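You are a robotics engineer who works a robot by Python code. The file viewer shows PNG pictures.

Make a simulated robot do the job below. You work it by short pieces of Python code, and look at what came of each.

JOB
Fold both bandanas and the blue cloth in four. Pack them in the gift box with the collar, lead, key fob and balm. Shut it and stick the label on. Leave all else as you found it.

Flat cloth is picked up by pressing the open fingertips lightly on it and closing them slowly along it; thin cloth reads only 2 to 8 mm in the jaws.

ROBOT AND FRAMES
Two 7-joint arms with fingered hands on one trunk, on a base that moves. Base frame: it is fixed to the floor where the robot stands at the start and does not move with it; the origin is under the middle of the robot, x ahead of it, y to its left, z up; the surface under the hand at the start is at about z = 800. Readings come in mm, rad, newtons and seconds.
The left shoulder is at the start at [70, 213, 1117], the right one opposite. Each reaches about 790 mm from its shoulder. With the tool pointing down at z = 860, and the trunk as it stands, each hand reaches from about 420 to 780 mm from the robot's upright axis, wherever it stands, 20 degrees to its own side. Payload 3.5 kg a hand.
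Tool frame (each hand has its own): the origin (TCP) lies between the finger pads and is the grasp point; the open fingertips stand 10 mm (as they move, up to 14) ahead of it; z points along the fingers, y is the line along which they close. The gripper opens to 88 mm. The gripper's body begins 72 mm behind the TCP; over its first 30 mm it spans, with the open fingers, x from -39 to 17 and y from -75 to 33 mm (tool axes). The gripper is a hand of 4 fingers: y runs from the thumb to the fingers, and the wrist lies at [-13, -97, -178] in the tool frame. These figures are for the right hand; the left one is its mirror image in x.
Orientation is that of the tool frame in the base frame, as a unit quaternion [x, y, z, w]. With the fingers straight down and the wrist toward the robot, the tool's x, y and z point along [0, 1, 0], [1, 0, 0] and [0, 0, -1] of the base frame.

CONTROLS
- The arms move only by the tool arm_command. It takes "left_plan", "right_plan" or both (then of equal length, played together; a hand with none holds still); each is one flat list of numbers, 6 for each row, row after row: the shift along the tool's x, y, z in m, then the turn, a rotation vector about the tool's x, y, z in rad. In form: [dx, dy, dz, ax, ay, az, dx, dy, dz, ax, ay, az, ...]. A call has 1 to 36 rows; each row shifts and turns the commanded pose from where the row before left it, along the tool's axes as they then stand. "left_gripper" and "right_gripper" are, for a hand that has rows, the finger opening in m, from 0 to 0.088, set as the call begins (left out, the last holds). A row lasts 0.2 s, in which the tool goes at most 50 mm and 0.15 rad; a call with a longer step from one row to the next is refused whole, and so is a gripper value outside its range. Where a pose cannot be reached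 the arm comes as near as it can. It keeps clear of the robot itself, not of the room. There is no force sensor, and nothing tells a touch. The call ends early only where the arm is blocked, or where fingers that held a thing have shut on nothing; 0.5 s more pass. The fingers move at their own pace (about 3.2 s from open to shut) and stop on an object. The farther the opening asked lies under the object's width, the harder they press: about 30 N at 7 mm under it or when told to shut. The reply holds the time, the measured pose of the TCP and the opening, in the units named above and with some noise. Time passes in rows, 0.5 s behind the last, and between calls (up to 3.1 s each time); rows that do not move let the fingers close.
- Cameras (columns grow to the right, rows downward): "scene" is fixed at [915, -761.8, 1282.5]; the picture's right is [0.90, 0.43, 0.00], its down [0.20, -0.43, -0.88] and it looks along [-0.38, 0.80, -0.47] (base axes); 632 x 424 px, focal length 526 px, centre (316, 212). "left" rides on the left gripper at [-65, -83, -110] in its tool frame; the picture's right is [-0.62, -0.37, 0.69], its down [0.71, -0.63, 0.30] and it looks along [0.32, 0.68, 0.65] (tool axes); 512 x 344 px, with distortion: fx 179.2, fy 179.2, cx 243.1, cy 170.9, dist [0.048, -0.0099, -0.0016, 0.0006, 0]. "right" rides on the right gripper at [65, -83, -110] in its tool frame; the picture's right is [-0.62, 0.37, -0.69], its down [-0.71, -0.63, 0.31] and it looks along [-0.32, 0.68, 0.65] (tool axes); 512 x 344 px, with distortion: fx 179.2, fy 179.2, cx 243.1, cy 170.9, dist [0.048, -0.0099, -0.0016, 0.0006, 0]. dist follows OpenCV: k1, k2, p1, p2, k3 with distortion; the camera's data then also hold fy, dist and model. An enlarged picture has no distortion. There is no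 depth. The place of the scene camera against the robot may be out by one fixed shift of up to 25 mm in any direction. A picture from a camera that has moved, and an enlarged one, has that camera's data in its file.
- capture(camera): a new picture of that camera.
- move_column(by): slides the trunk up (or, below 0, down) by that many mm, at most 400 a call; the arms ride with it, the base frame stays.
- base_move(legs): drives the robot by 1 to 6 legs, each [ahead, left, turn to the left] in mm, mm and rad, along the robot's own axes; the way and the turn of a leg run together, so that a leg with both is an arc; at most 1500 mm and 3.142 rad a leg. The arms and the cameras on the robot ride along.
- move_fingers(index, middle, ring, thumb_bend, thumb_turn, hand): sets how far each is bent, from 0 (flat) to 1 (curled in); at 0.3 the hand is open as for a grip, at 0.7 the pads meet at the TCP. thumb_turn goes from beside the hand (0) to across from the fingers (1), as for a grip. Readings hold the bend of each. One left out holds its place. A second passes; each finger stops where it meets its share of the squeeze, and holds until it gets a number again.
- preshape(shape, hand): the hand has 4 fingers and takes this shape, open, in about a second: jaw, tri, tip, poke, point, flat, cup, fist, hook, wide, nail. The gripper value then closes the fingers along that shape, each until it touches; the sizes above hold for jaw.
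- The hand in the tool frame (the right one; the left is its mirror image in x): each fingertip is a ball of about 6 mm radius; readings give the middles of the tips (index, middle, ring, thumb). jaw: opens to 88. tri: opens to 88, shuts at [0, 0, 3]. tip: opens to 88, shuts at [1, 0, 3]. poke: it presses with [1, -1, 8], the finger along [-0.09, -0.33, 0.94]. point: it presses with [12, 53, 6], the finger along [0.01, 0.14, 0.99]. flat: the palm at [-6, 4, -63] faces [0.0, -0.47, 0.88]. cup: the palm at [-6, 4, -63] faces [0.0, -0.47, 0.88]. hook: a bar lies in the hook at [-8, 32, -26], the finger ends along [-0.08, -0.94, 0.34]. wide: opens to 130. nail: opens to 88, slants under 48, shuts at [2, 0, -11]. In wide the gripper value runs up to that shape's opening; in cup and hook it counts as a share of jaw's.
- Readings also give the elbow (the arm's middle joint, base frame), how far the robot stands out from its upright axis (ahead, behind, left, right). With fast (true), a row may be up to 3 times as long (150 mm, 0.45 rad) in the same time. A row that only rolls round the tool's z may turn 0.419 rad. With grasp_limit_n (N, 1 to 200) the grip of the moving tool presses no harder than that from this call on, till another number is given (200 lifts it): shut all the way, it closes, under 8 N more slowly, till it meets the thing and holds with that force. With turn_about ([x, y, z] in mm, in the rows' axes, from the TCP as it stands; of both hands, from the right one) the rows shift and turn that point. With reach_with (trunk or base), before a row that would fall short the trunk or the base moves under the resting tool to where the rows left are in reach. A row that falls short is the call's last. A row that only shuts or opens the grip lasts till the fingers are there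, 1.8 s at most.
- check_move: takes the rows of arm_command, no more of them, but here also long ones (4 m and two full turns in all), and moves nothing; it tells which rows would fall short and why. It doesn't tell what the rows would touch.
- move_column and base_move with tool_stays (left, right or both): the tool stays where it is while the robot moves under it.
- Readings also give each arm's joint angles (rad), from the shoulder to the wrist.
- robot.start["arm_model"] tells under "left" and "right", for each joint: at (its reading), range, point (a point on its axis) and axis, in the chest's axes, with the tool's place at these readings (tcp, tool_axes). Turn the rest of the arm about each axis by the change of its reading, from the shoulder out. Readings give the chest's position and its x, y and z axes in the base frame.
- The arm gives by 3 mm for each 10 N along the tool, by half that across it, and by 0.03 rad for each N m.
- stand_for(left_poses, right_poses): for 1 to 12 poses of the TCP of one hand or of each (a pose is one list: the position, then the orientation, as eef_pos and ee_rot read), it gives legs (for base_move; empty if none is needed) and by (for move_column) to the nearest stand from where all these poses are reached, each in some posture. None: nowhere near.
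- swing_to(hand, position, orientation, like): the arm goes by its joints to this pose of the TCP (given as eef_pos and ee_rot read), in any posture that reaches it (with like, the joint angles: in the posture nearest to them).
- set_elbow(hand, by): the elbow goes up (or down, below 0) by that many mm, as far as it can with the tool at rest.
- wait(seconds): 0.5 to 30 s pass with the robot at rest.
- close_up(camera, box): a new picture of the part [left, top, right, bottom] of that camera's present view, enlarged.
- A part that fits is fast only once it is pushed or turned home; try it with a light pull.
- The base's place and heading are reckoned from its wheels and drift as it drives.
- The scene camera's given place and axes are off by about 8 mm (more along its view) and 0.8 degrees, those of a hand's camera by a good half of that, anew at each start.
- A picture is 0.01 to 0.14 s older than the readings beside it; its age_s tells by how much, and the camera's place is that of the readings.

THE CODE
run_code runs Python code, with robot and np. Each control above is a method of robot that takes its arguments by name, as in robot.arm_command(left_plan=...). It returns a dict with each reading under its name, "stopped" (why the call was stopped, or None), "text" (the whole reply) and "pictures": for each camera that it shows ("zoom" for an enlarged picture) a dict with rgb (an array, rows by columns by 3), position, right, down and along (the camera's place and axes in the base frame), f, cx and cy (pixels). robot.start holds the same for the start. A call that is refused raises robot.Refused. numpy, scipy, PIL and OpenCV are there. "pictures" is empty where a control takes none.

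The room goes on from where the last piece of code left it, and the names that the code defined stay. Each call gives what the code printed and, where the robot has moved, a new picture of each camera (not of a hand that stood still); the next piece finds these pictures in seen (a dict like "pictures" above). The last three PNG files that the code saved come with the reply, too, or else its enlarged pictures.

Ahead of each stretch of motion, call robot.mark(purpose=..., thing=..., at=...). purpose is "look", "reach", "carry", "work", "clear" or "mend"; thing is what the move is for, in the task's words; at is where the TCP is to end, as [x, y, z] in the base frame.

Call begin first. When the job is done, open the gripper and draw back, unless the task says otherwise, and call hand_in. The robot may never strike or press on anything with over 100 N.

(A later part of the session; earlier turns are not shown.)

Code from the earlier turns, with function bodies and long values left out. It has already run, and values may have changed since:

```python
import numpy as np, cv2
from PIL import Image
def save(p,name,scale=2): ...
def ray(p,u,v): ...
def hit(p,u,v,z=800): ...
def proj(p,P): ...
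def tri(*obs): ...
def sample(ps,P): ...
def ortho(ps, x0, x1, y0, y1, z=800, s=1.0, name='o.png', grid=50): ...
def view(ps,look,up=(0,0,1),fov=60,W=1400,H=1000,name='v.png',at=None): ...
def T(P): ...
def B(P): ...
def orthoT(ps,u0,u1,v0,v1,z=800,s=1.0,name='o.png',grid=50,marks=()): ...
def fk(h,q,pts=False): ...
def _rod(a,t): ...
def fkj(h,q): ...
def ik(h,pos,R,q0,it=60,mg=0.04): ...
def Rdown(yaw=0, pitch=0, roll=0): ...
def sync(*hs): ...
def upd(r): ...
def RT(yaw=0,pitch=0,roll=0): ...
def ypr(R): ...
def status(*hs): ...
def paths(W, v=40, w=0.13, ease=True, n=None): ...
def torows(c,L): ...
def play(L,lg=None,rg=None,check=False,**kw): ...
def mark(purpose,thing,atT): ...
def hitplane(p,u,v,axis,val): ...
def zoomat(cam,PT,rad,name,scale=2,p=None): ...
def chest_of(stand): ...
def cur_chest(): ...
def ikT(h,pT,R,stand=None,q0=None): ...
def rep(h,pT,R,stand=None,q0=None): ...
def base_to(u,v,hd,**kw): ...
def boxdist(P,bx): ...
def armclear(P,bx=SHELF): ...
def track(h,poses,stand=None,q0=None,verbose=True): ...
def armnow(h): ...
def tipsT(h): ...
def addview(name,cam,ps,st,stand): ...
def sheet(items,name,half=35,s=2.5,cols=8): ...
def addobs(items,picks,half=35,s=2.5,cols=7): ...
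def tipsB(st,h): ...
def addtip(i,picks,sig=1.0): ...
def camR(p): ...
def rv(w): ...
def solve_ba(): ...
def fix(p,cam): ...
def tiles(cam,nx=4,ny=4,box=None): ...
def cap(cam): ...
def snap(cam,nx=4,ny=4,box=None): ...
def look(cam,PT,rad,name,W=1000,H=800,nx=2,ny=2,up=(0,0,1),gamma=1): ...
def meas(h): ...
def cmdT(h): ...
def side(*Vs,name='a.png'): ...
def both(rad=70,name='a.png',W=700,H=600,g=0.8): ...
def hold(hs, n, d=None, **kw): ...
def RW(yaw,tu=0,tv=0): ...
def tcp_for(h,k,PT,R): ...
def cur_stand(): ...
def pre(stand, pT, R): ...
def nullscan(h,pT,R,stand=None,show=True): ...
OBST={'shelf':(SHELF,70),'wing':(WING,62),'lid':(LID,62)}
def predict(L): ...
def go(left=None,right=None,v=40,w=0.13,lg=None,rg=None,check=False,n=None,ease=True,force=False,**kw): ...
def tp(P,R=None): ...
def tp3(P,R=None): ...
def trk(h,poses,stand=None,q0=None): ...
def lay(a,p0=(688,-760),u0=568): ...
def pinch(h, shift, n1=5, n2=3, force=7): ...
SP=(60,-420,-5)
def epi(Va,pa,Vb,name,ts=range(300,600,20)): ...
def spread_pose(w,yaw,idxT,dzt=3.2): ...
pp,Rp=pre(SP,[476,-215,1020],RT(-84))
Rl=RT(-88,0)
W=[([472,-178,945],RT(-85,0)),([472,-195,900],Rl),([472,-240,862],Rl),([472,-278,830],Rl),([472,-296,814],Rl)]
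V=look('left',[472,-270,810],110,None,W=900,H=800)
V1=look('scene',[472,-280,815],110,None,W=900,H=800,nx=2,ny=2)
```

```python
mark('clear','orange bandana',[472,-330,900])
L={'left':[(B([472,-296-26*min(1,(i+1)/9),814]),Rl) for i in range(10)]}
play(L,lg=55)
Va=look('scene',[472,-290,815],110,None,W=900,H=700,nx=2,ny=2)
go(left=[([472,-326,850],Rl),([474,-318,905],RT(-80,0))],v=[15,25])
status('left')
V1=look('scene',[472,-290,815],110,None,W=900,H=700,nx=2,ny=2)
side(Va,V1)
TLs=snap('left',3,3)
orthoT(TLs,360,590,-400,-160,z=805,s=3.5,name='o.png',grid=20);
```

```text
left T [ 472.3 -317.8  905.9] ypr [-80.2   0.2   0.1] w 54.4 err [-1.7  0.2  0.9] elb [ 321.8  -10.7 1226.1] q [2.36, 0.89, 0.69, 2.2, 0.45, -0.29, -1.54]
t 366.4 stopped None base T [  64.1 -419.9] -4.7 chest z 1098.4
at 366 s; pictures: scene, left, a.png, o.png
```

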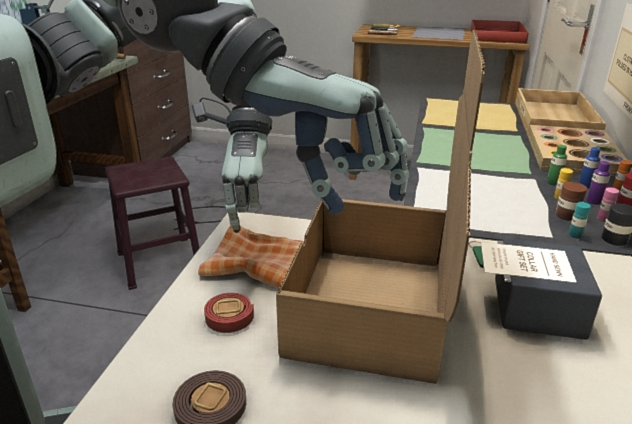

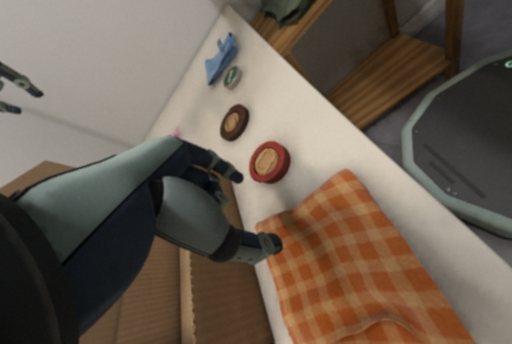

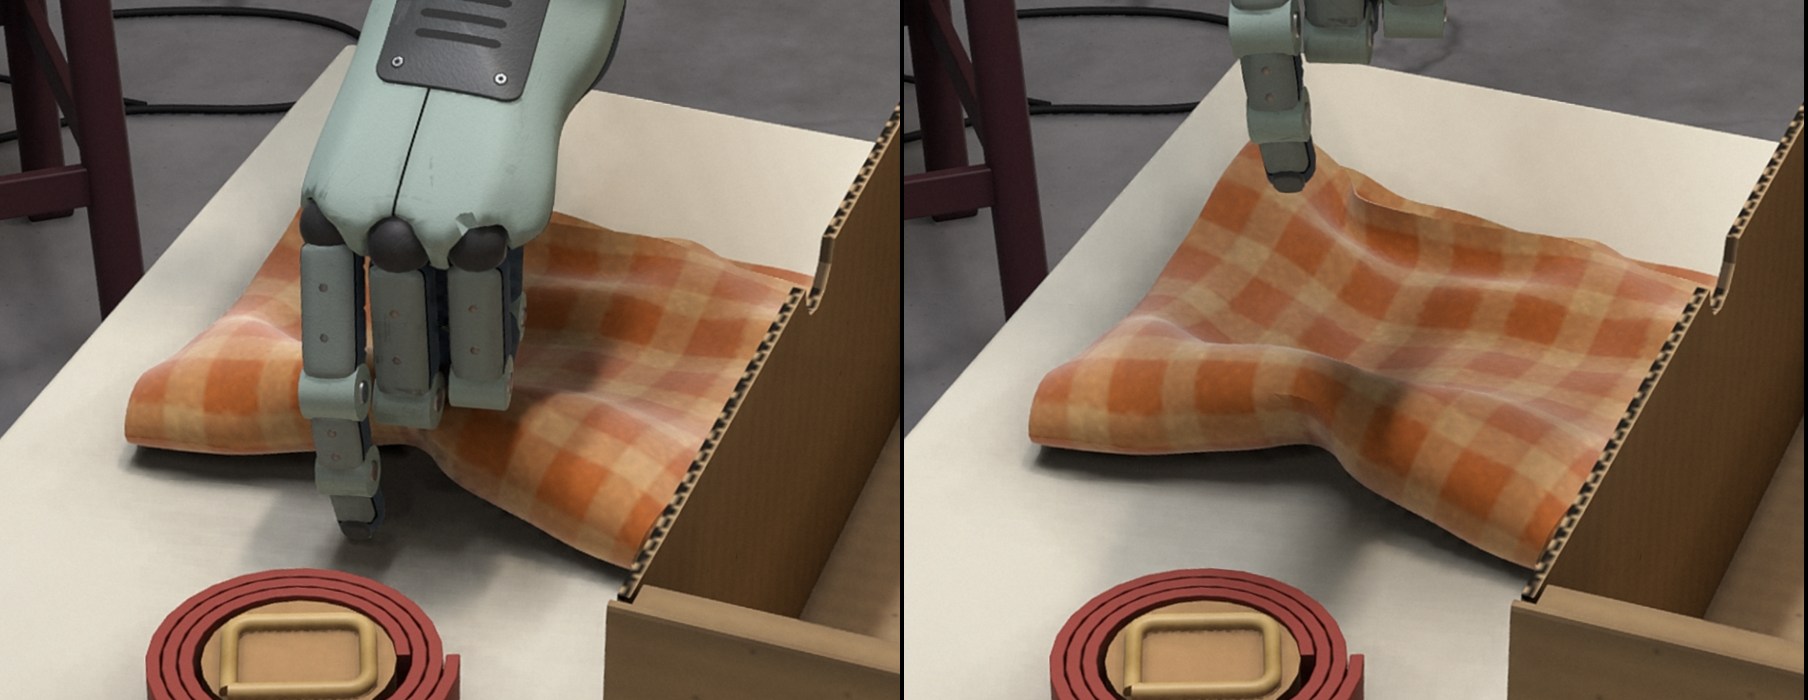

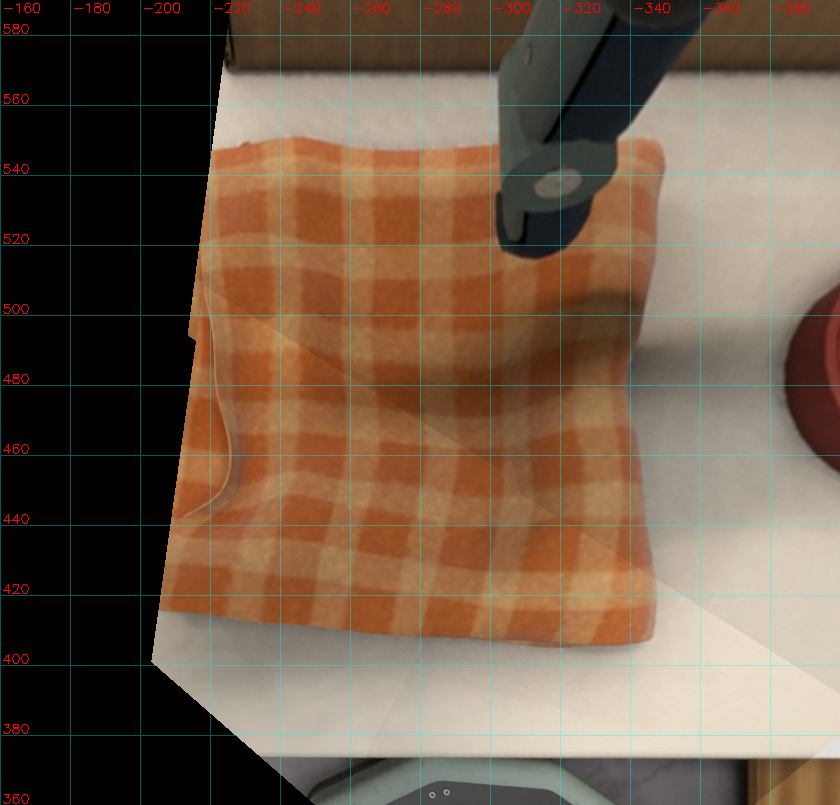

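```python
SK=(170,-455,-26)
pl,Rl=pre(SK,[670,-645,960],RT(-25,0));pr,Rr=pre(SK,[690,-850,975],RT(-20,5,-10))
print(pl,ypr(Rl),pr,ypr(Rr))
WL_=[([500,-360,950],RT(-55,0)),(pl,Rl)];WR_=[([676,-600,1040],RT(0,14,-8)),(pr,Rr)]
go(left=WL_,right=WR_,v=35,check=True)
st_=(*SK,1099)
trk('left',[([670,-645,960],RT(-25,0)),([765,-645,840],RT(-12,0,5))],st_)
trk('right',[([690,-850,975],RT(-20,5,-10)),([765,-828,840],RT(-5,0,-12)),([765,-828,806],RT(-5,0,-12))],st_)
```

```text
[ 599.  -415.7  960. ] [-3.7 -0.   0. ] [ 691.9 -599.5  975. ] [  1.3   5.  -10. ]
left {'shelf': 449, 'wing': 228, 'lid': 228} ik miss 0
right {'shelf': 187, 'wing': 144, 'lid': 182} ik miss 0
12 rows: every row is in reach
   l [ 670 -645  960] [-25.  -0.   0.] OK q 2.32 0.16 0.93 1.78 0.95 0.02 0.03 elb [ 539. -371. 1287.] j5 [ 549. -575. 1197.] {'shelf': 311, 'wing': 148, 'lid': 151} cam [ 567. -669. 1070.]
   l [ 765 -645  840] [-12.  -0.   5.] OK q 1.95 -0.03 0.72 1.27 0.91 0.05 -0.01 elb [ 565. -441. 1188.] j5 [ 629. -624. 1078.] {'shelf': 308, 'wing': 81, 'lid': 164} cam [ 668. -700.  944.]
   r [ 690 -850  975] [-20.   5. -10.] OK q 2.31 0.10 0.57 1.45 0.64 -0.08 -0.36 elb [ 342. -790. 1281.] j5 [ 545. -765. 1192.] {'shelf': 122, 'wing': 276, 'lid': 354} cam [ 633. -741. 1064.]
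   r [ 765 -828  840] [ -5.   0. -12.] OK q 1.84 -0.10 0.46 0.88 0.41 -0.23 -0.62 elb [ 415. -764. 1152.] j5 [ 619. -771. 1062.] {'shelf': 80, 'wing': 238, 'lid': 326} cam [ 690. -735.  934.]
   r [ 765 -828  806] [ -5.   0. -12.] OK q 1.75 -0.11 0.45 0.82 0.39 -0.20 -0.62 elb [ 419. -762. 1126.] j5 [ 620. -772. 1029.] {'shelf': 77, 'wing': 238, 'lid': 326} cam [ 690. -735.  900.]
at 366 s; pictures: scene
```

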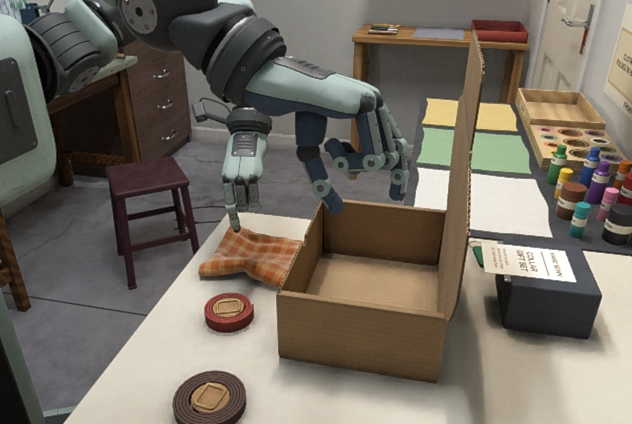

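```python
pl,Rl=pre(SK,[680,-640,955],RT(-32,0));pr,Rr=pre(SK,[690,-850,960],RT(-15,3,-10))
WL_=[([505,-355,948],RT(-55,0)),(pl,Rl)];WR_=[([680,-598,1030],RT(3,12,-8)),(pr,Rr)]
mark('reach','pink bandana',[680,-640,955])
go(left=WL_,right=WR_,v=35,lg=32,rg=36)
r=base_to(*SK)
status()
TLs=snap('left',3,3);TRs=snap('right',3,3)
a=orthoT(TLs,700,960,-880,-600,z=800,s=3,name='o.png',grid=20);
b=orthoT(TRs,700,960,-880,-600,z=800,s=3,name='o2.png',grid=20);
```

```text
left T [ 676.8 -641.1  955.8] ypr [-32.5  -0.1   0.2] w 32.8 err [0. 0. 0.] elb [ 543.6 -352.4 1286. ] q [2.33, 0.23, 0.89, 1.82, 0.85, 0.04, -0.13]
right T [ 685.6 -854.1  961.1] ypr [-15.4   3.2 -10.1] w 35.6 err [0. 0. 0.] elb [ 337.  -798.3 1277. ] q [2.3, 0.12, 0.55, 1.45, 0.57, -0.1, -0.43]
t 371.8 stopped None base T [ 165.2 -453.4] -26.4 chest z 1099.1
at 372 s; pictures: scene, right, left, o.png, o2.png
```

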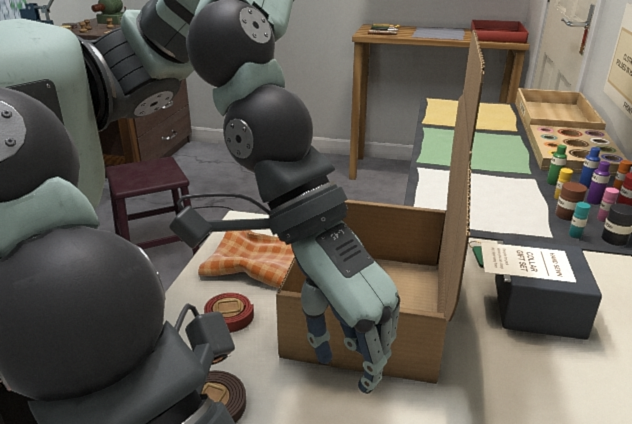

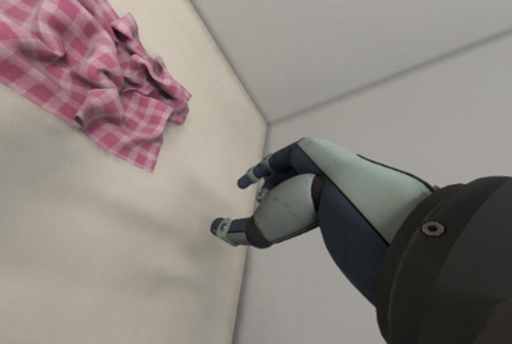

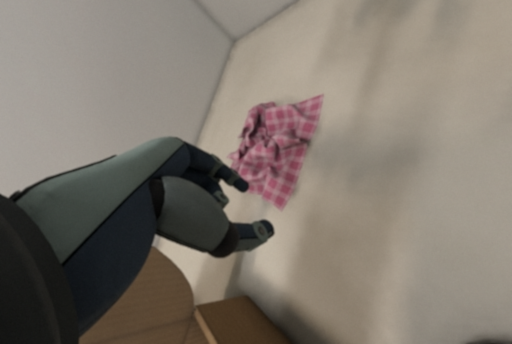

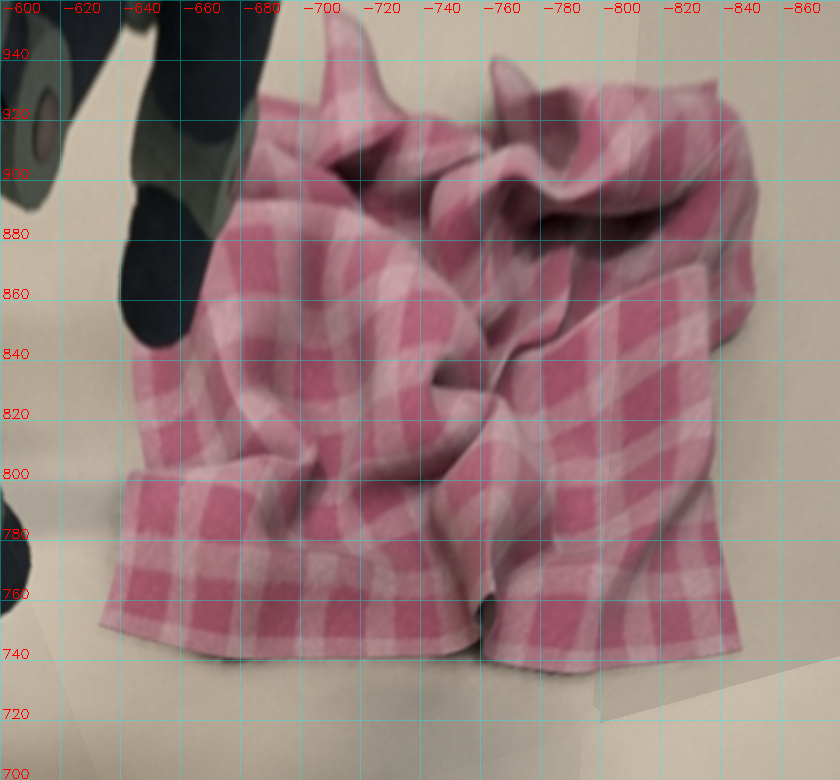

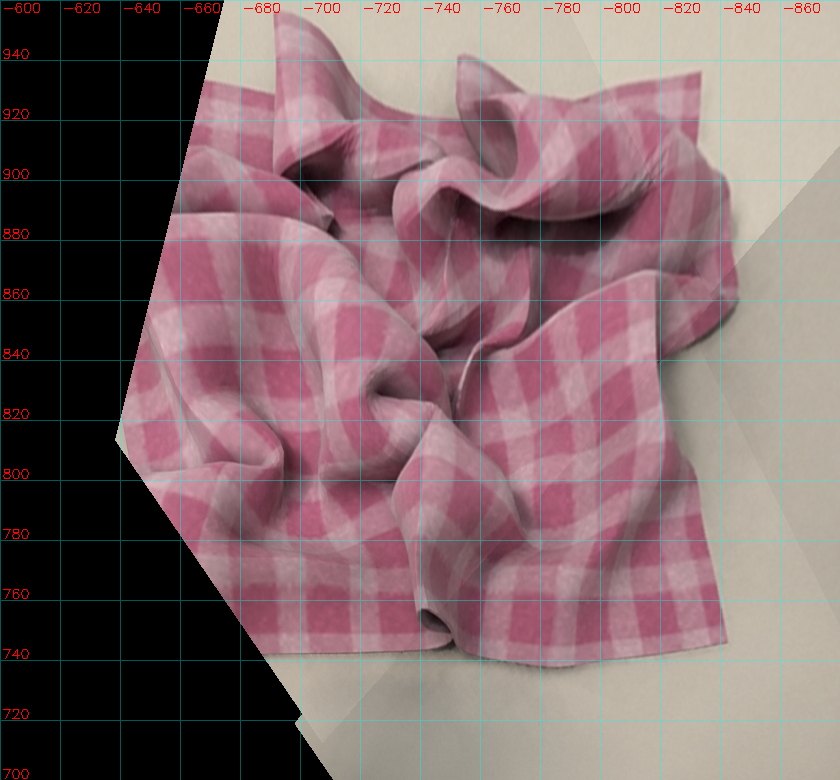

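```python
Rl=RT(-40,0,10);Rr=RT(8,0,-16)
dl=np.array([np.cos(np.radians(-40)),np.sin(np.radians(-40)),0]);dr=np.array([np.cos(np.radians(8)),np.sin(np.radians(8)),0])
cl_=np.array([755,-641,0])+dl*23;cr_=np.array([750.5,-832,0])+dr*23.5
WL_=[([745,-650,885],RT(-38,0,7)),(cl_+[0,0,836],Rl)];WR_=[([748,-835,885],RT(0,0,-14)),(cr_+[0,0,836],Rr)]
go(left=WL_,right=WR_,v=[35,22],check=True)
for h,(p,R) in (('l',WL_[-1]),('r',WR_[-1])): print(p,p+T(R@np.array([65 if h=='r' else -65,-83,-110.])))
```

```text
left {'shelf': 335, 'wing': 68, 'lid': 146} ik miss 0
right {'shelf': 73, 'wing': 243, 'lid': 337} ik miss 0
7 rows: every row is in reach
[ 772.6 -655.8  836. ] [ 655.6 -666.1  933. ]
[ 773.8 -828.7  836. ] [ 678.7 -748.4  923.8]
at 372 s; pictures: scene
```

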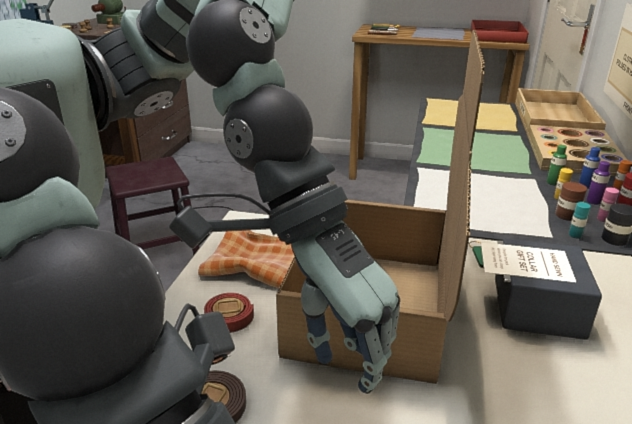

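```python
mark('reach','pink bandana',WL_[-1][0])
go(left=WL_,right=WR_,v=[35,22])
status()
Va=look('left',[772,-655,805],60,None,W=800,H=700);Vb=look('right',[772,-828,805],60,None,W=800,H=700)
side(Va,Vb)
tl_=tipsT('left');tr_=tipsT('right');print(tl_,tr_)
orthoT(Va['tiles'],730,820,-710,-615,z=800,s=7,name='o.png',grid=10,marks=[tl_[0],tl_[3]]);
orthoT(Vb['tiles'],730,820,-865,-770,z=800,s=7,name='o2.png',grid=10,marks=[tr_[0],tr_[3]]);
```

```text
left T [ 773.1 -655.5  835.8] ypr [-39.9   0.1  10. ] w 32.8 err [ 0.5  0.3 -0.2] elb [ 574.9 -412.9 1196.1] q [1.98, 0.08, 0.67, 1.38, 0.61, 0.1, -0.49]
right T [ 774.8 -828.7  835.4] ypr [  8.2   0.1 -16. ] w 35.6 err [ 1.   0.  -0.6] elb [ 411.7 -768.3 1145.1] q [1.82, -0.1, 0.41, 0.84, 0.26, -0.26, -0.79]
t 373.7 stopped None base T [ 165.3 -453.3] -26.4 chest z 1099.4
[[ 790.1 -669.5  832.4]
 [ 771.2 -653.2  875.5]
 [ 776.9 -642.7  884.2]
 [ 755.1 -640.9  834.3]] [[ 798.2 -826.5  831.7]
 [ 770.4 -825.3  876.6]
 [ 769.9 -836.   886.2]
 [ 750.2 -832.7  832.2]]
at 374 s; pictures: scene, right, left, a.png, o.png, o2.png
```

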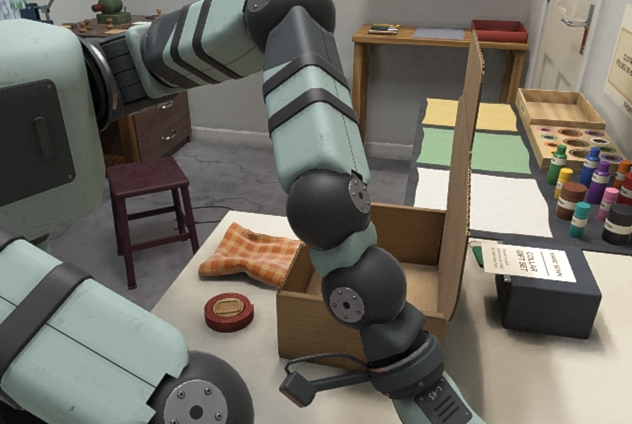

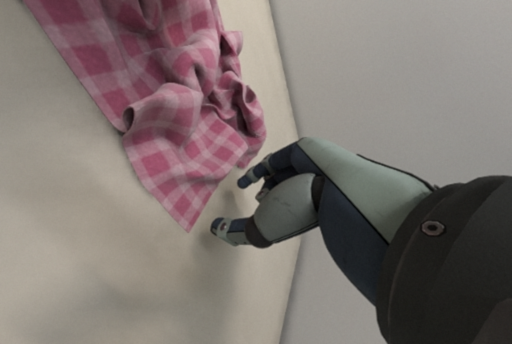

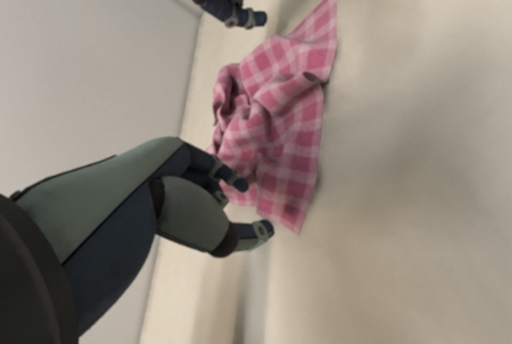

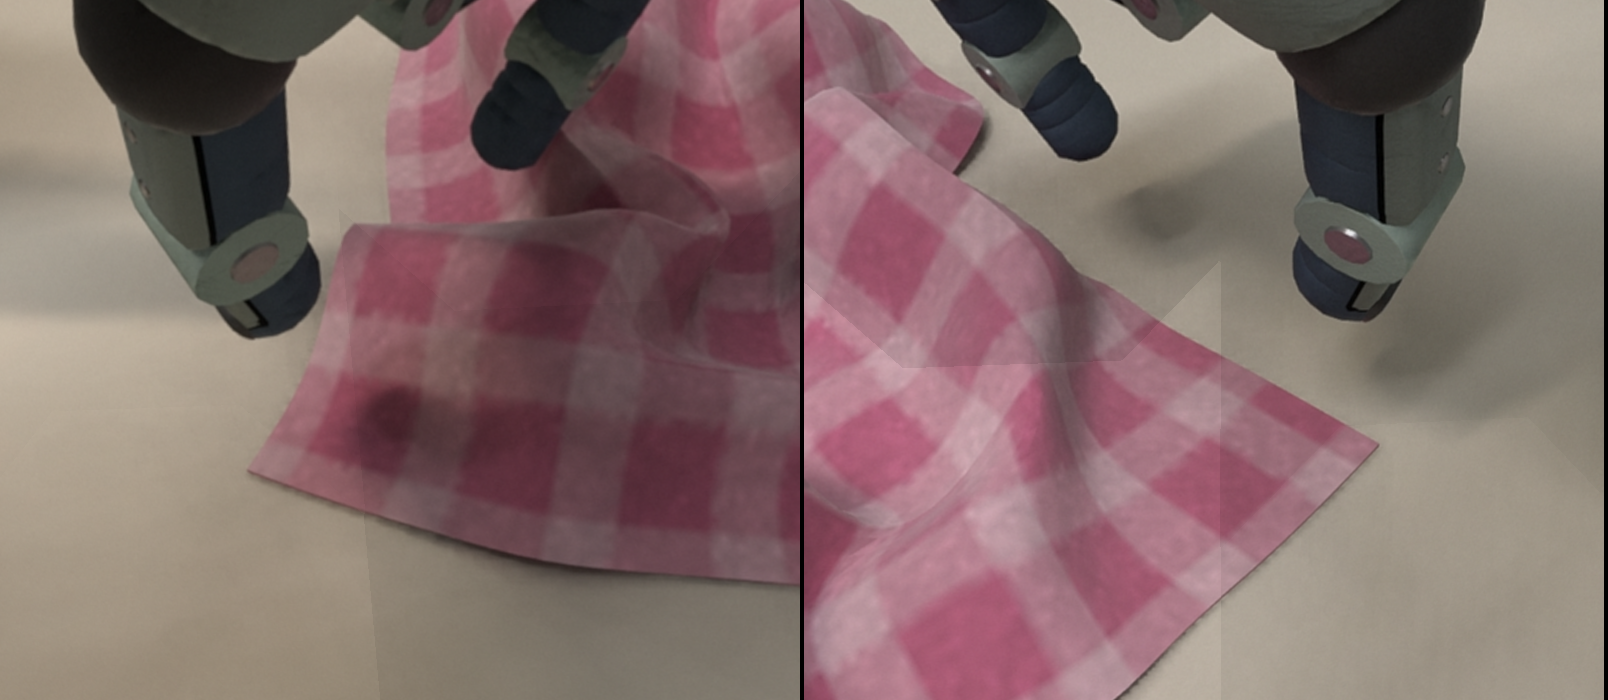

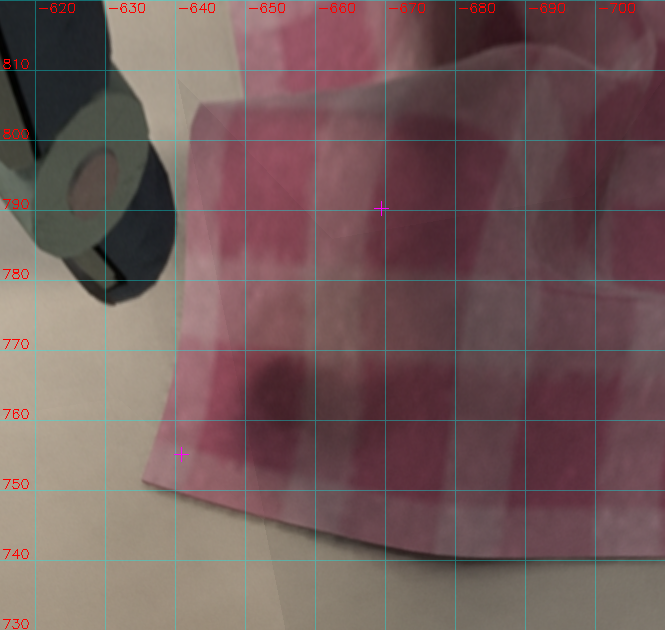

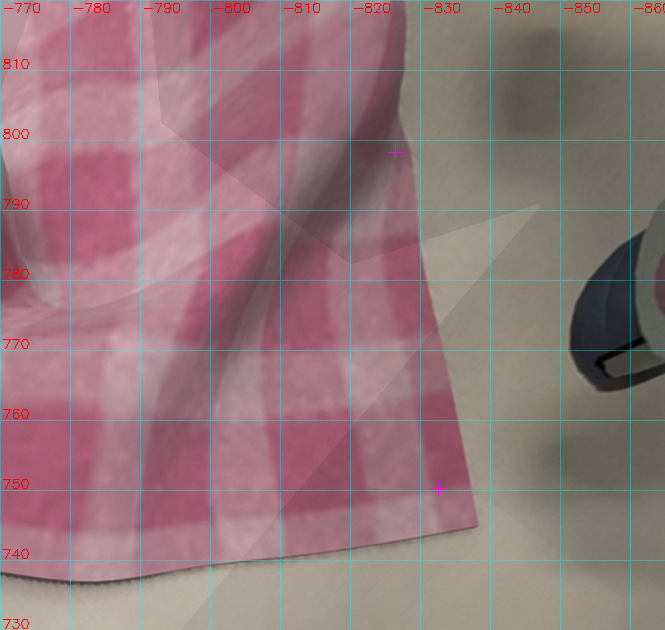

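```python
Rl=RT(-47,1.5,15);Rr=RT(8,0,-16)
dl=np.array([np.cos(np.radians(-47)),np.sin(np.radians(-47)),0])
cl_=np.array([755.5,-645.5,0])+dl*21;cr_=np.array([750,-828.5,0])+dr*22.5
mark('reach','pink bandana',cl_+[0,0,805])
go(left=[(cl_+[0,0,820],Rl),(cl_+[0,0,805],Rl)],right=[(cr_+[0,0,820],Rr),(cr_+[0,0,805],Rr)],v=[10,8],lg=29,rg=32)
status();print(tipsT('left'),tipsT('right'))
both(55)
```

```text
left T [ 770.  -661.3  807.4] ypr [-47.    1.6  15.2] w 29.2 err [ 0.1 -0.4  2.4] elb [ 574.7 -426.4 1180.1] q [1.93, 0.04, 0.6, 1.38, 0.53, 0.2, -0.59]
right T [ 772.8 -824.8  805.4] ypr [  8.1   0.2 -15.7] w 29.6 err [0.5 0.5 0.4] elb [ 415.2 -766.  1124.1] q [1.74, -0.11, 0.39, 0.8, 0.24, -0.23, -0.79]
t 375.2 stopped None base T [ 165.3 -453.3] -26.4 chest z 1099.3
[[ 784.  -676.9  804.8]
 [ 765.1 -660.4  846.9]
 [ 770.2 -650.9  858.1]
 [ 756.9 -644.1  803.9]] [[ 794.7 -822.6  801.9]
 [ 769.7 -821.6  844.7]
 [ 768.  -833.7  855.5]
 [ 751.  -829.2  802.9]]
at 375 s; pictures: scene, right, left, a.png
```

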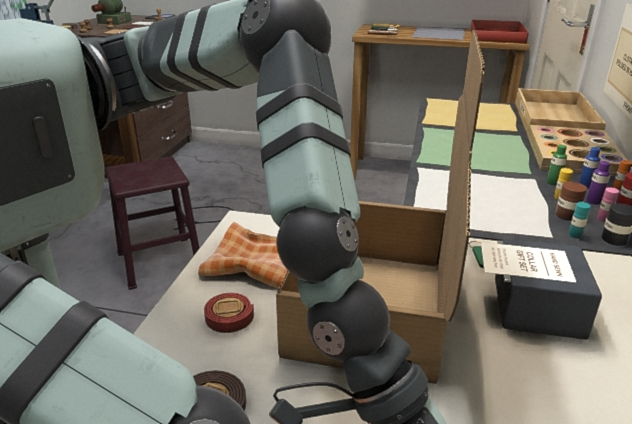

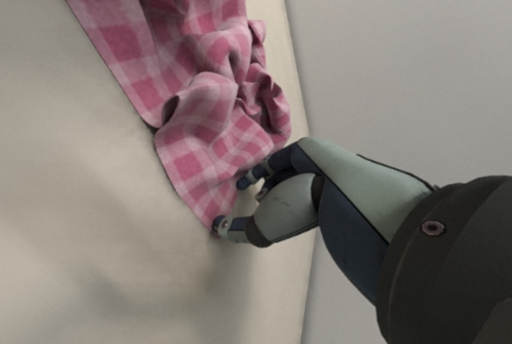

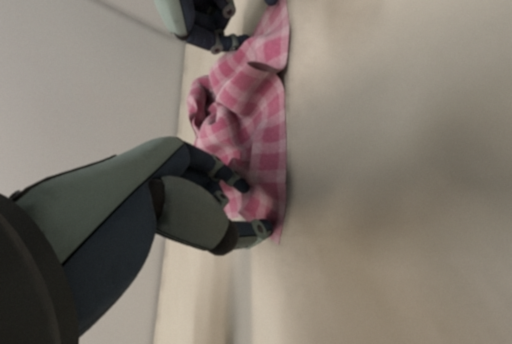

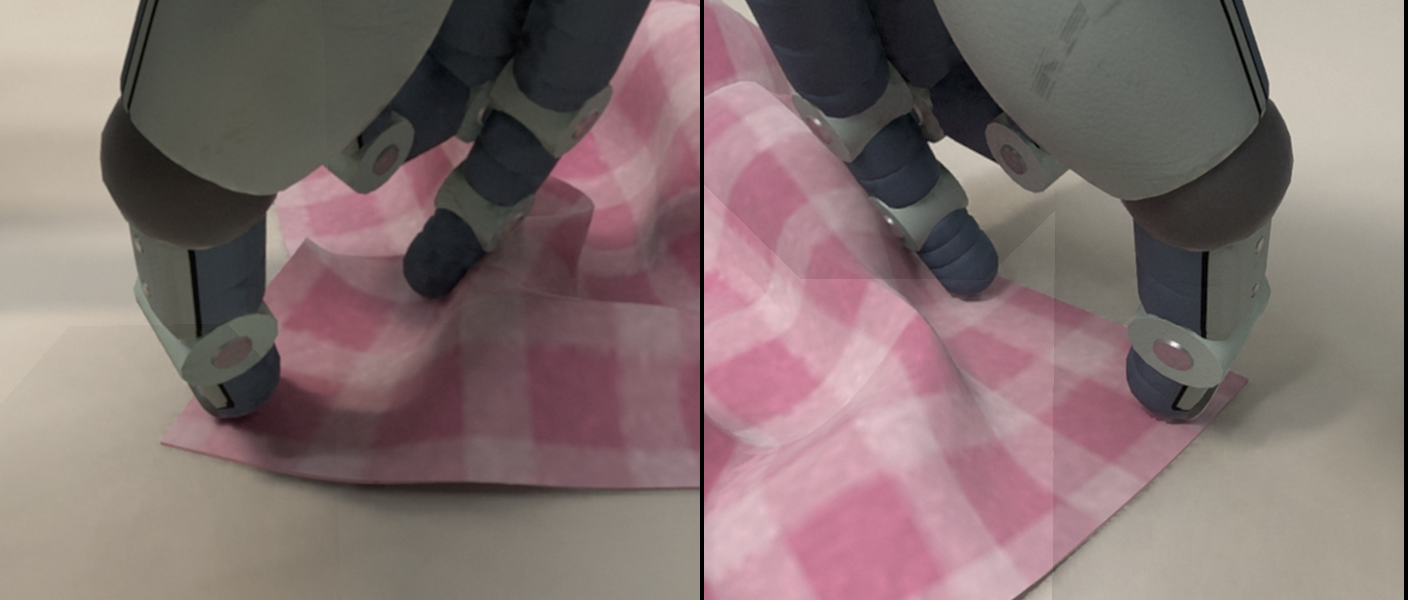

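```python
hold(['left','right'],10,d={'right':[0,0,-1.2],'left':[0,0,0.5]},lg=0,rg=0,grasp_limit_n=7)
status();print(tipsT('left')[[0,3]],tipsT('right')[[0,3]])
Vs=both(55,name='b.png')
mark('carry','pink bandana',cl_+[-15,5,850])
go(left=[(cl_+[-3,1,820],Rl),(cl_+[-15,5,850],RT(-45,3,12))],right=[(cr_+[-3,-1,820],Rr),(cr_+[-15,-10,850],RT(3,3,-15))],v=[9,16],lg=0,rg=0,grasp_limit_n=15)
status()
both(75)
```

```text
left T [ 770.2 -661.   806.7] ypr [-47.    1.7  15.1] w 0.0 err [ 0.4 -0.2  1.2] elb [ 574.7 -426.4 1180.1] q [1.93, 0.04, 0.6, 1.38, 0.53, 0.2, -0.59]
right T [ 773.4 -824.6  804.9] ypr [  8.1  -0.1 -15.9] w 0.0 err [1.1 0.8 1.1] elb [ 415.7 -764.2 1122. ] q [1.74, -0.12, 0.39, 0.79, 0.24, -0.24, -0.79]
t 377.7 stopped None base T [ 165.3 -453.3] -26.4 chest z 1099.2
[[ 770.2 -663.7  803.3]
 [ 770.6 -656.7  804.2]] [[ 776.2 -823.7  801. ]
 [ 769.5 -828.2  802.6]]
left T [ 754.7 -655.8  849.5] ypr [-45.1   2.9  12.1] w 0.0 err [-0.1  0.1 -0.5] elb [ 573.1 -402.2 1214. ] q [2.04, 0.11, 0.68, 1.53, 0.59, 0.21, -0.53]
right T [ 757.8 -835.   849.3] ypr [  3.   3. -15.] w 0.0 err [ 0.5  0.4 -0.7] elb [ 400.5 -781.  1176. ] q [1.92, -0.04, 0.43, 1.05, 0.29, -0.11, -0.7]
t 379.2 stopped None base T [ 165.3 -453.3] -26.4 chest z 1099.3
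at 380 s; pictures: scene, right, left, b.png, a.png
```

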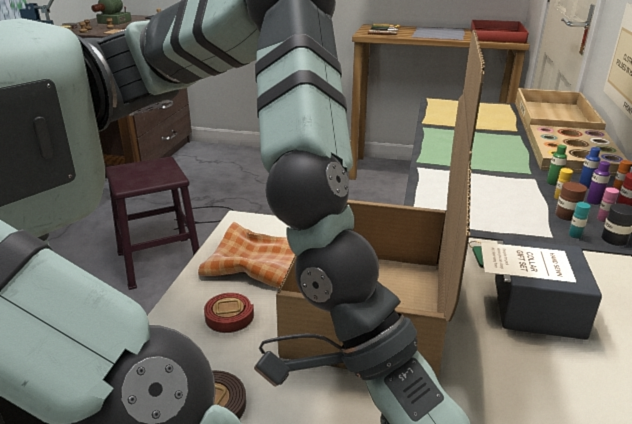

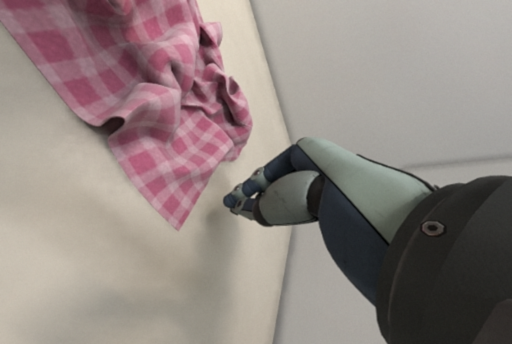

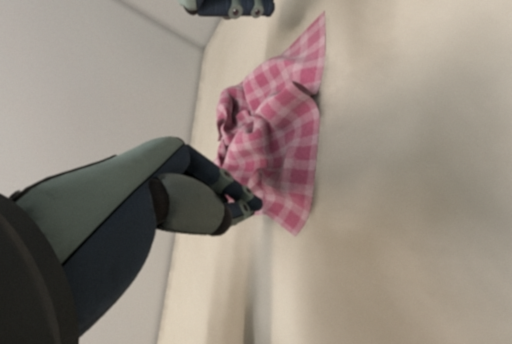

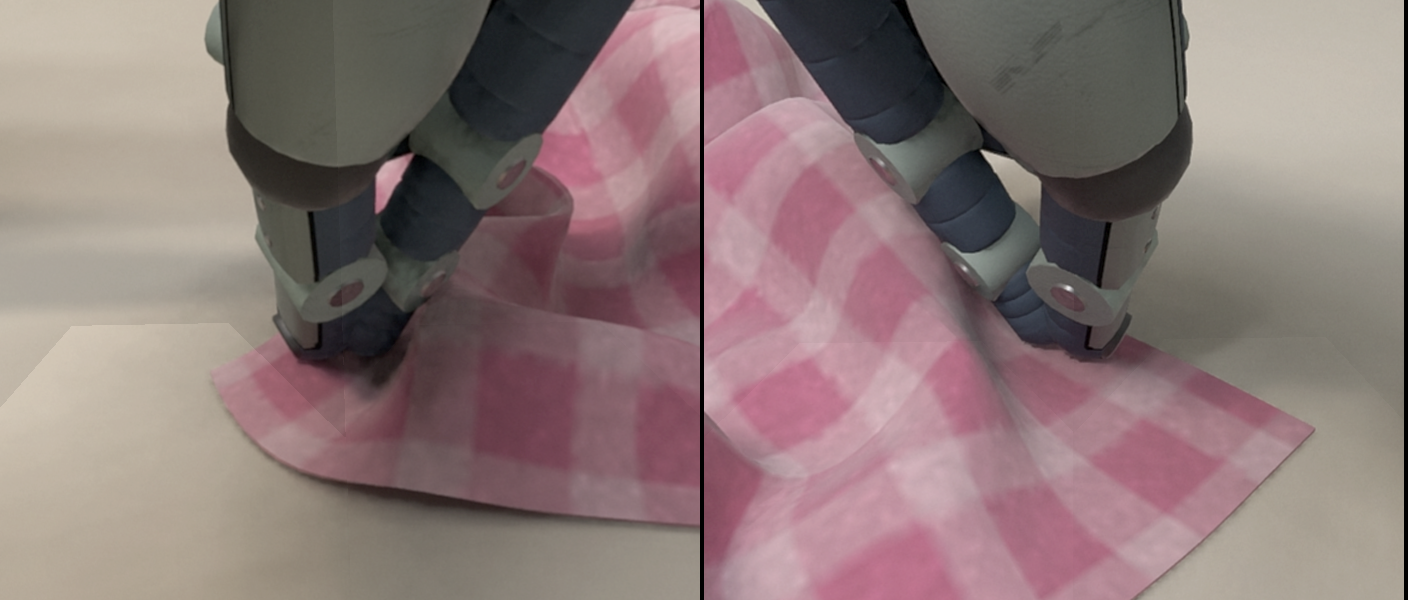

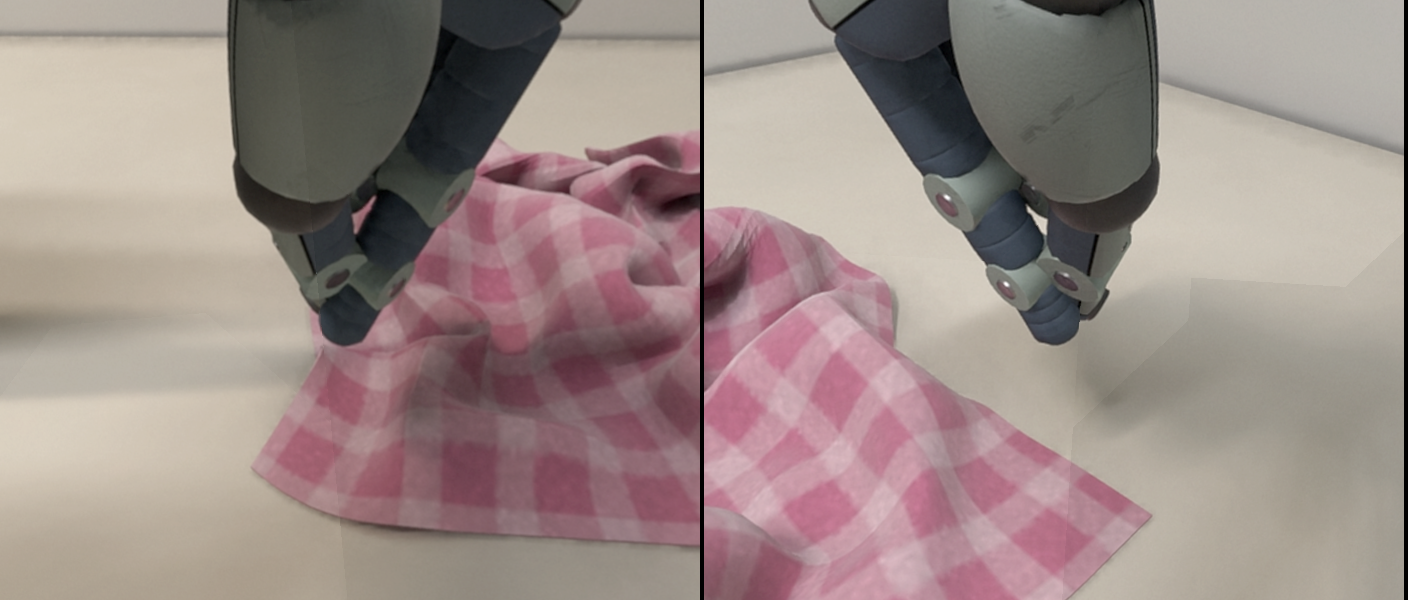

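```python
TLs=snap('left',3,3);TRs=snap('right',3,3)
a=orthoT(TLs,710,840,-730,-610,z=800,s=6,name='o.png',grid=10);
b=orthoT(TRs,710,840,-870,-750,z=800,s=6,name='o2.png',grid=10);
Va=look('left',[772,-665,805],60,None,W=800,H=700);Vb=look('right',[765,-820,805],60,None,W=800,H=700)
Vc=look('right',[775,-680,805],70,None,W=800,H=700)
side(Va,Vc)
```

```text
at 387 s; pictures: o.png, o2.png, a.png
```

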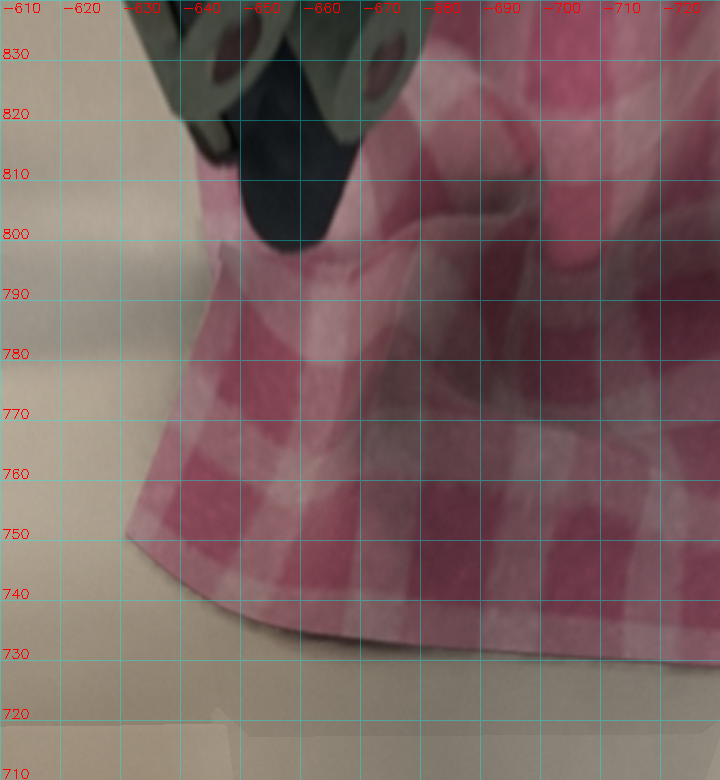

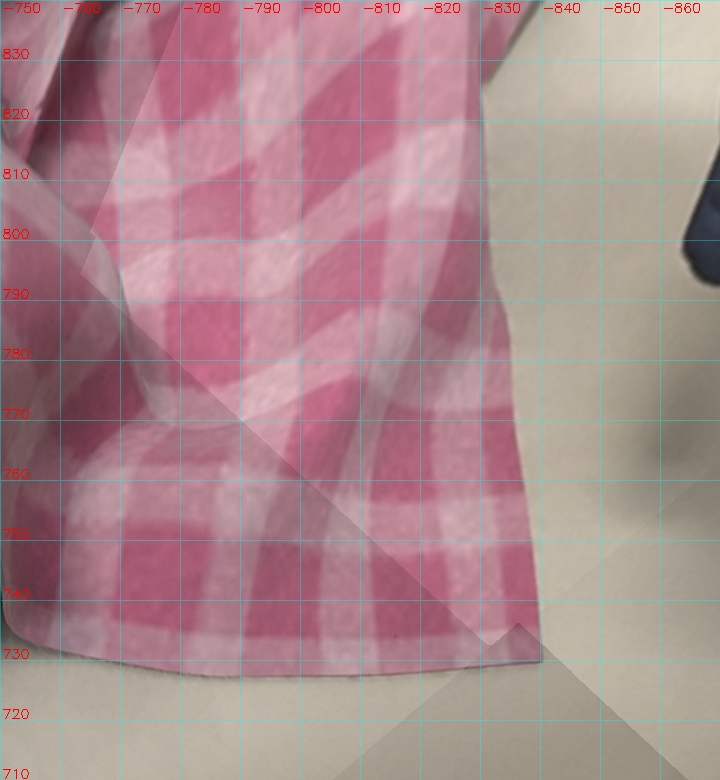

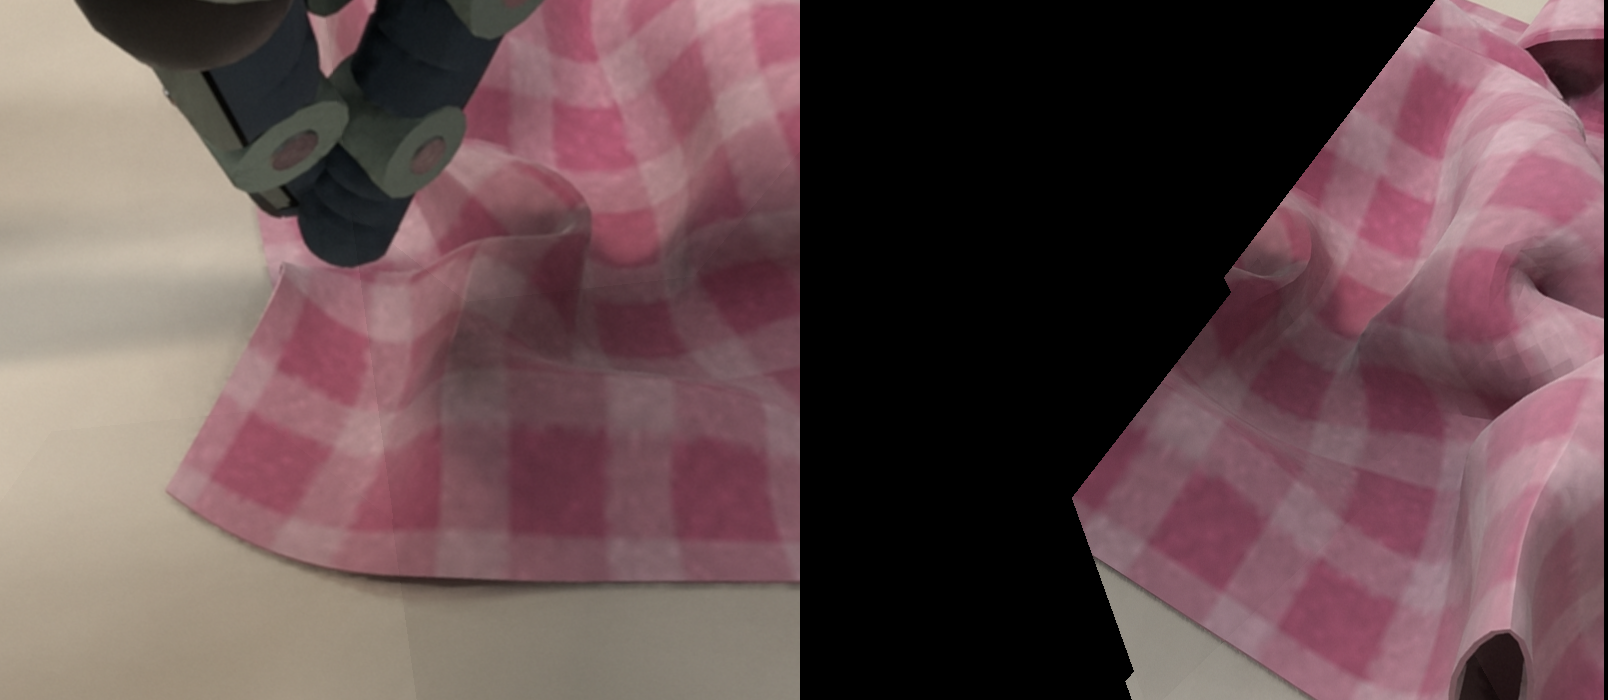

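```python
Rl=RT(-23,0,-2);Rr=RT(4,1,-9)
dv=lambda y:np.array([np.cos(np.radians(y)),np.sin(np.radians(y)),0])
cl_=np.array([754,-642.5,0])+dv(-23)*27;cr_=np.array([736.5,-829.5,0])+dv(4)*28
WL_=[(cl_+[-4,0,838],Rl),(cl_+[0,0,822],Rl),(cl_+[0,0,805],Rl)];WR_=[(cr_+[-2,0,838],Rr),(cr_+[0,0,822],Rr),(cr_+[0,0,802.5],Rr)]
go(left=WL_,right=WR_,v=[6,6,8],check=True)
```

```text
left {'shelf': 355, 'wing': 53, 'lid': 129} ik miss 0
right {'shelf': 56, 'wing': 252, 'lid': 346} ik miss 0
11 rows: every row is in reach
at 389 s; pictures: scene
```

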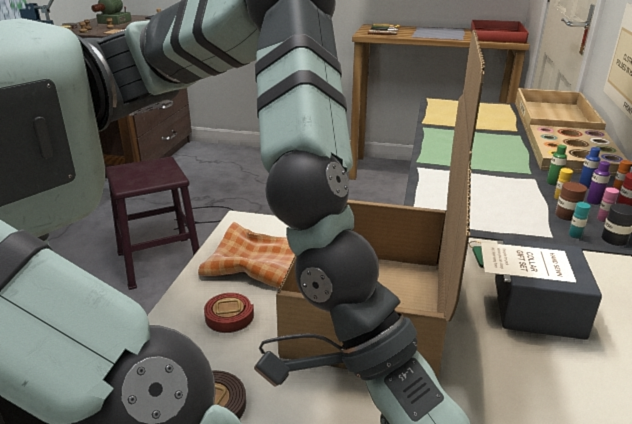

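```python
status()
print(OBST)
```

```text
left T [ 754.7 -655.8  849.5] ypr [-45.1   2.9  12.1] w 0.0 err [-0.1  0.1 -0.5] elb [ 573.1 -402.2 1214. ] q [2.04, 0.11, 0.68, 1.53, 0.59, 0.21, -0.53]
right T [ 757.8 -835.   849.3] ypr [  3.   3. -15.] w 0.0 err [ 0.5  0.4 -0.7] elb [ 400.5 -781.  1176. ] q [1.92, -0.04, 0.43, 1.05, 0.29, -0.11, -0.7]
t 379.2 stopped None base T [ 165.3 -453.3] -26.4 chest z 1099.3
{'shelf': ((array([ -400., -1110.,  1070.]), array([ 388., -833., 1122.])), 70), 'wing': ((array([ 762., -575.,  897.]), array([ 800., -120., 1095.])), 62), 'lid': ((array([ 762., -478.,  897.]), array([ 805., -218., 1200.])), 62)}
at 389 s; pictures: none, as the robot has not moved
```

```python
PL=snap('left',3,3);PR=snap('right',3,3);PS=snap('scene',3,3)
a=orthoT(PL,660,1000,-920,-560,z=800,s=2,name='a.png',grid=50)
b=orthoT(PR,660,1000,-920,-560,z=800,s=2,name='b.png',grid=50)
A=np.hstack([np.array(Image.open('a.png')),np.array(Image.open('b.png'))]);Image.fromarray(A).save('a.png')
Image.fromarray(np.hstack([cv2.resize(PL[-1]['rgb'],None,fx=1.5,fy=1.5),cv2.resize(PR[-1]['rgb'],None,fx=1.5,fy=1.5)])).save('b.png')
Image.fromarray(cv2.resize(PS[-1]['rgb'],None,fx=2,fy=2)).save('c.png')
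```

```text
at 392 s; pictures: a.png, b.png, c.png
```

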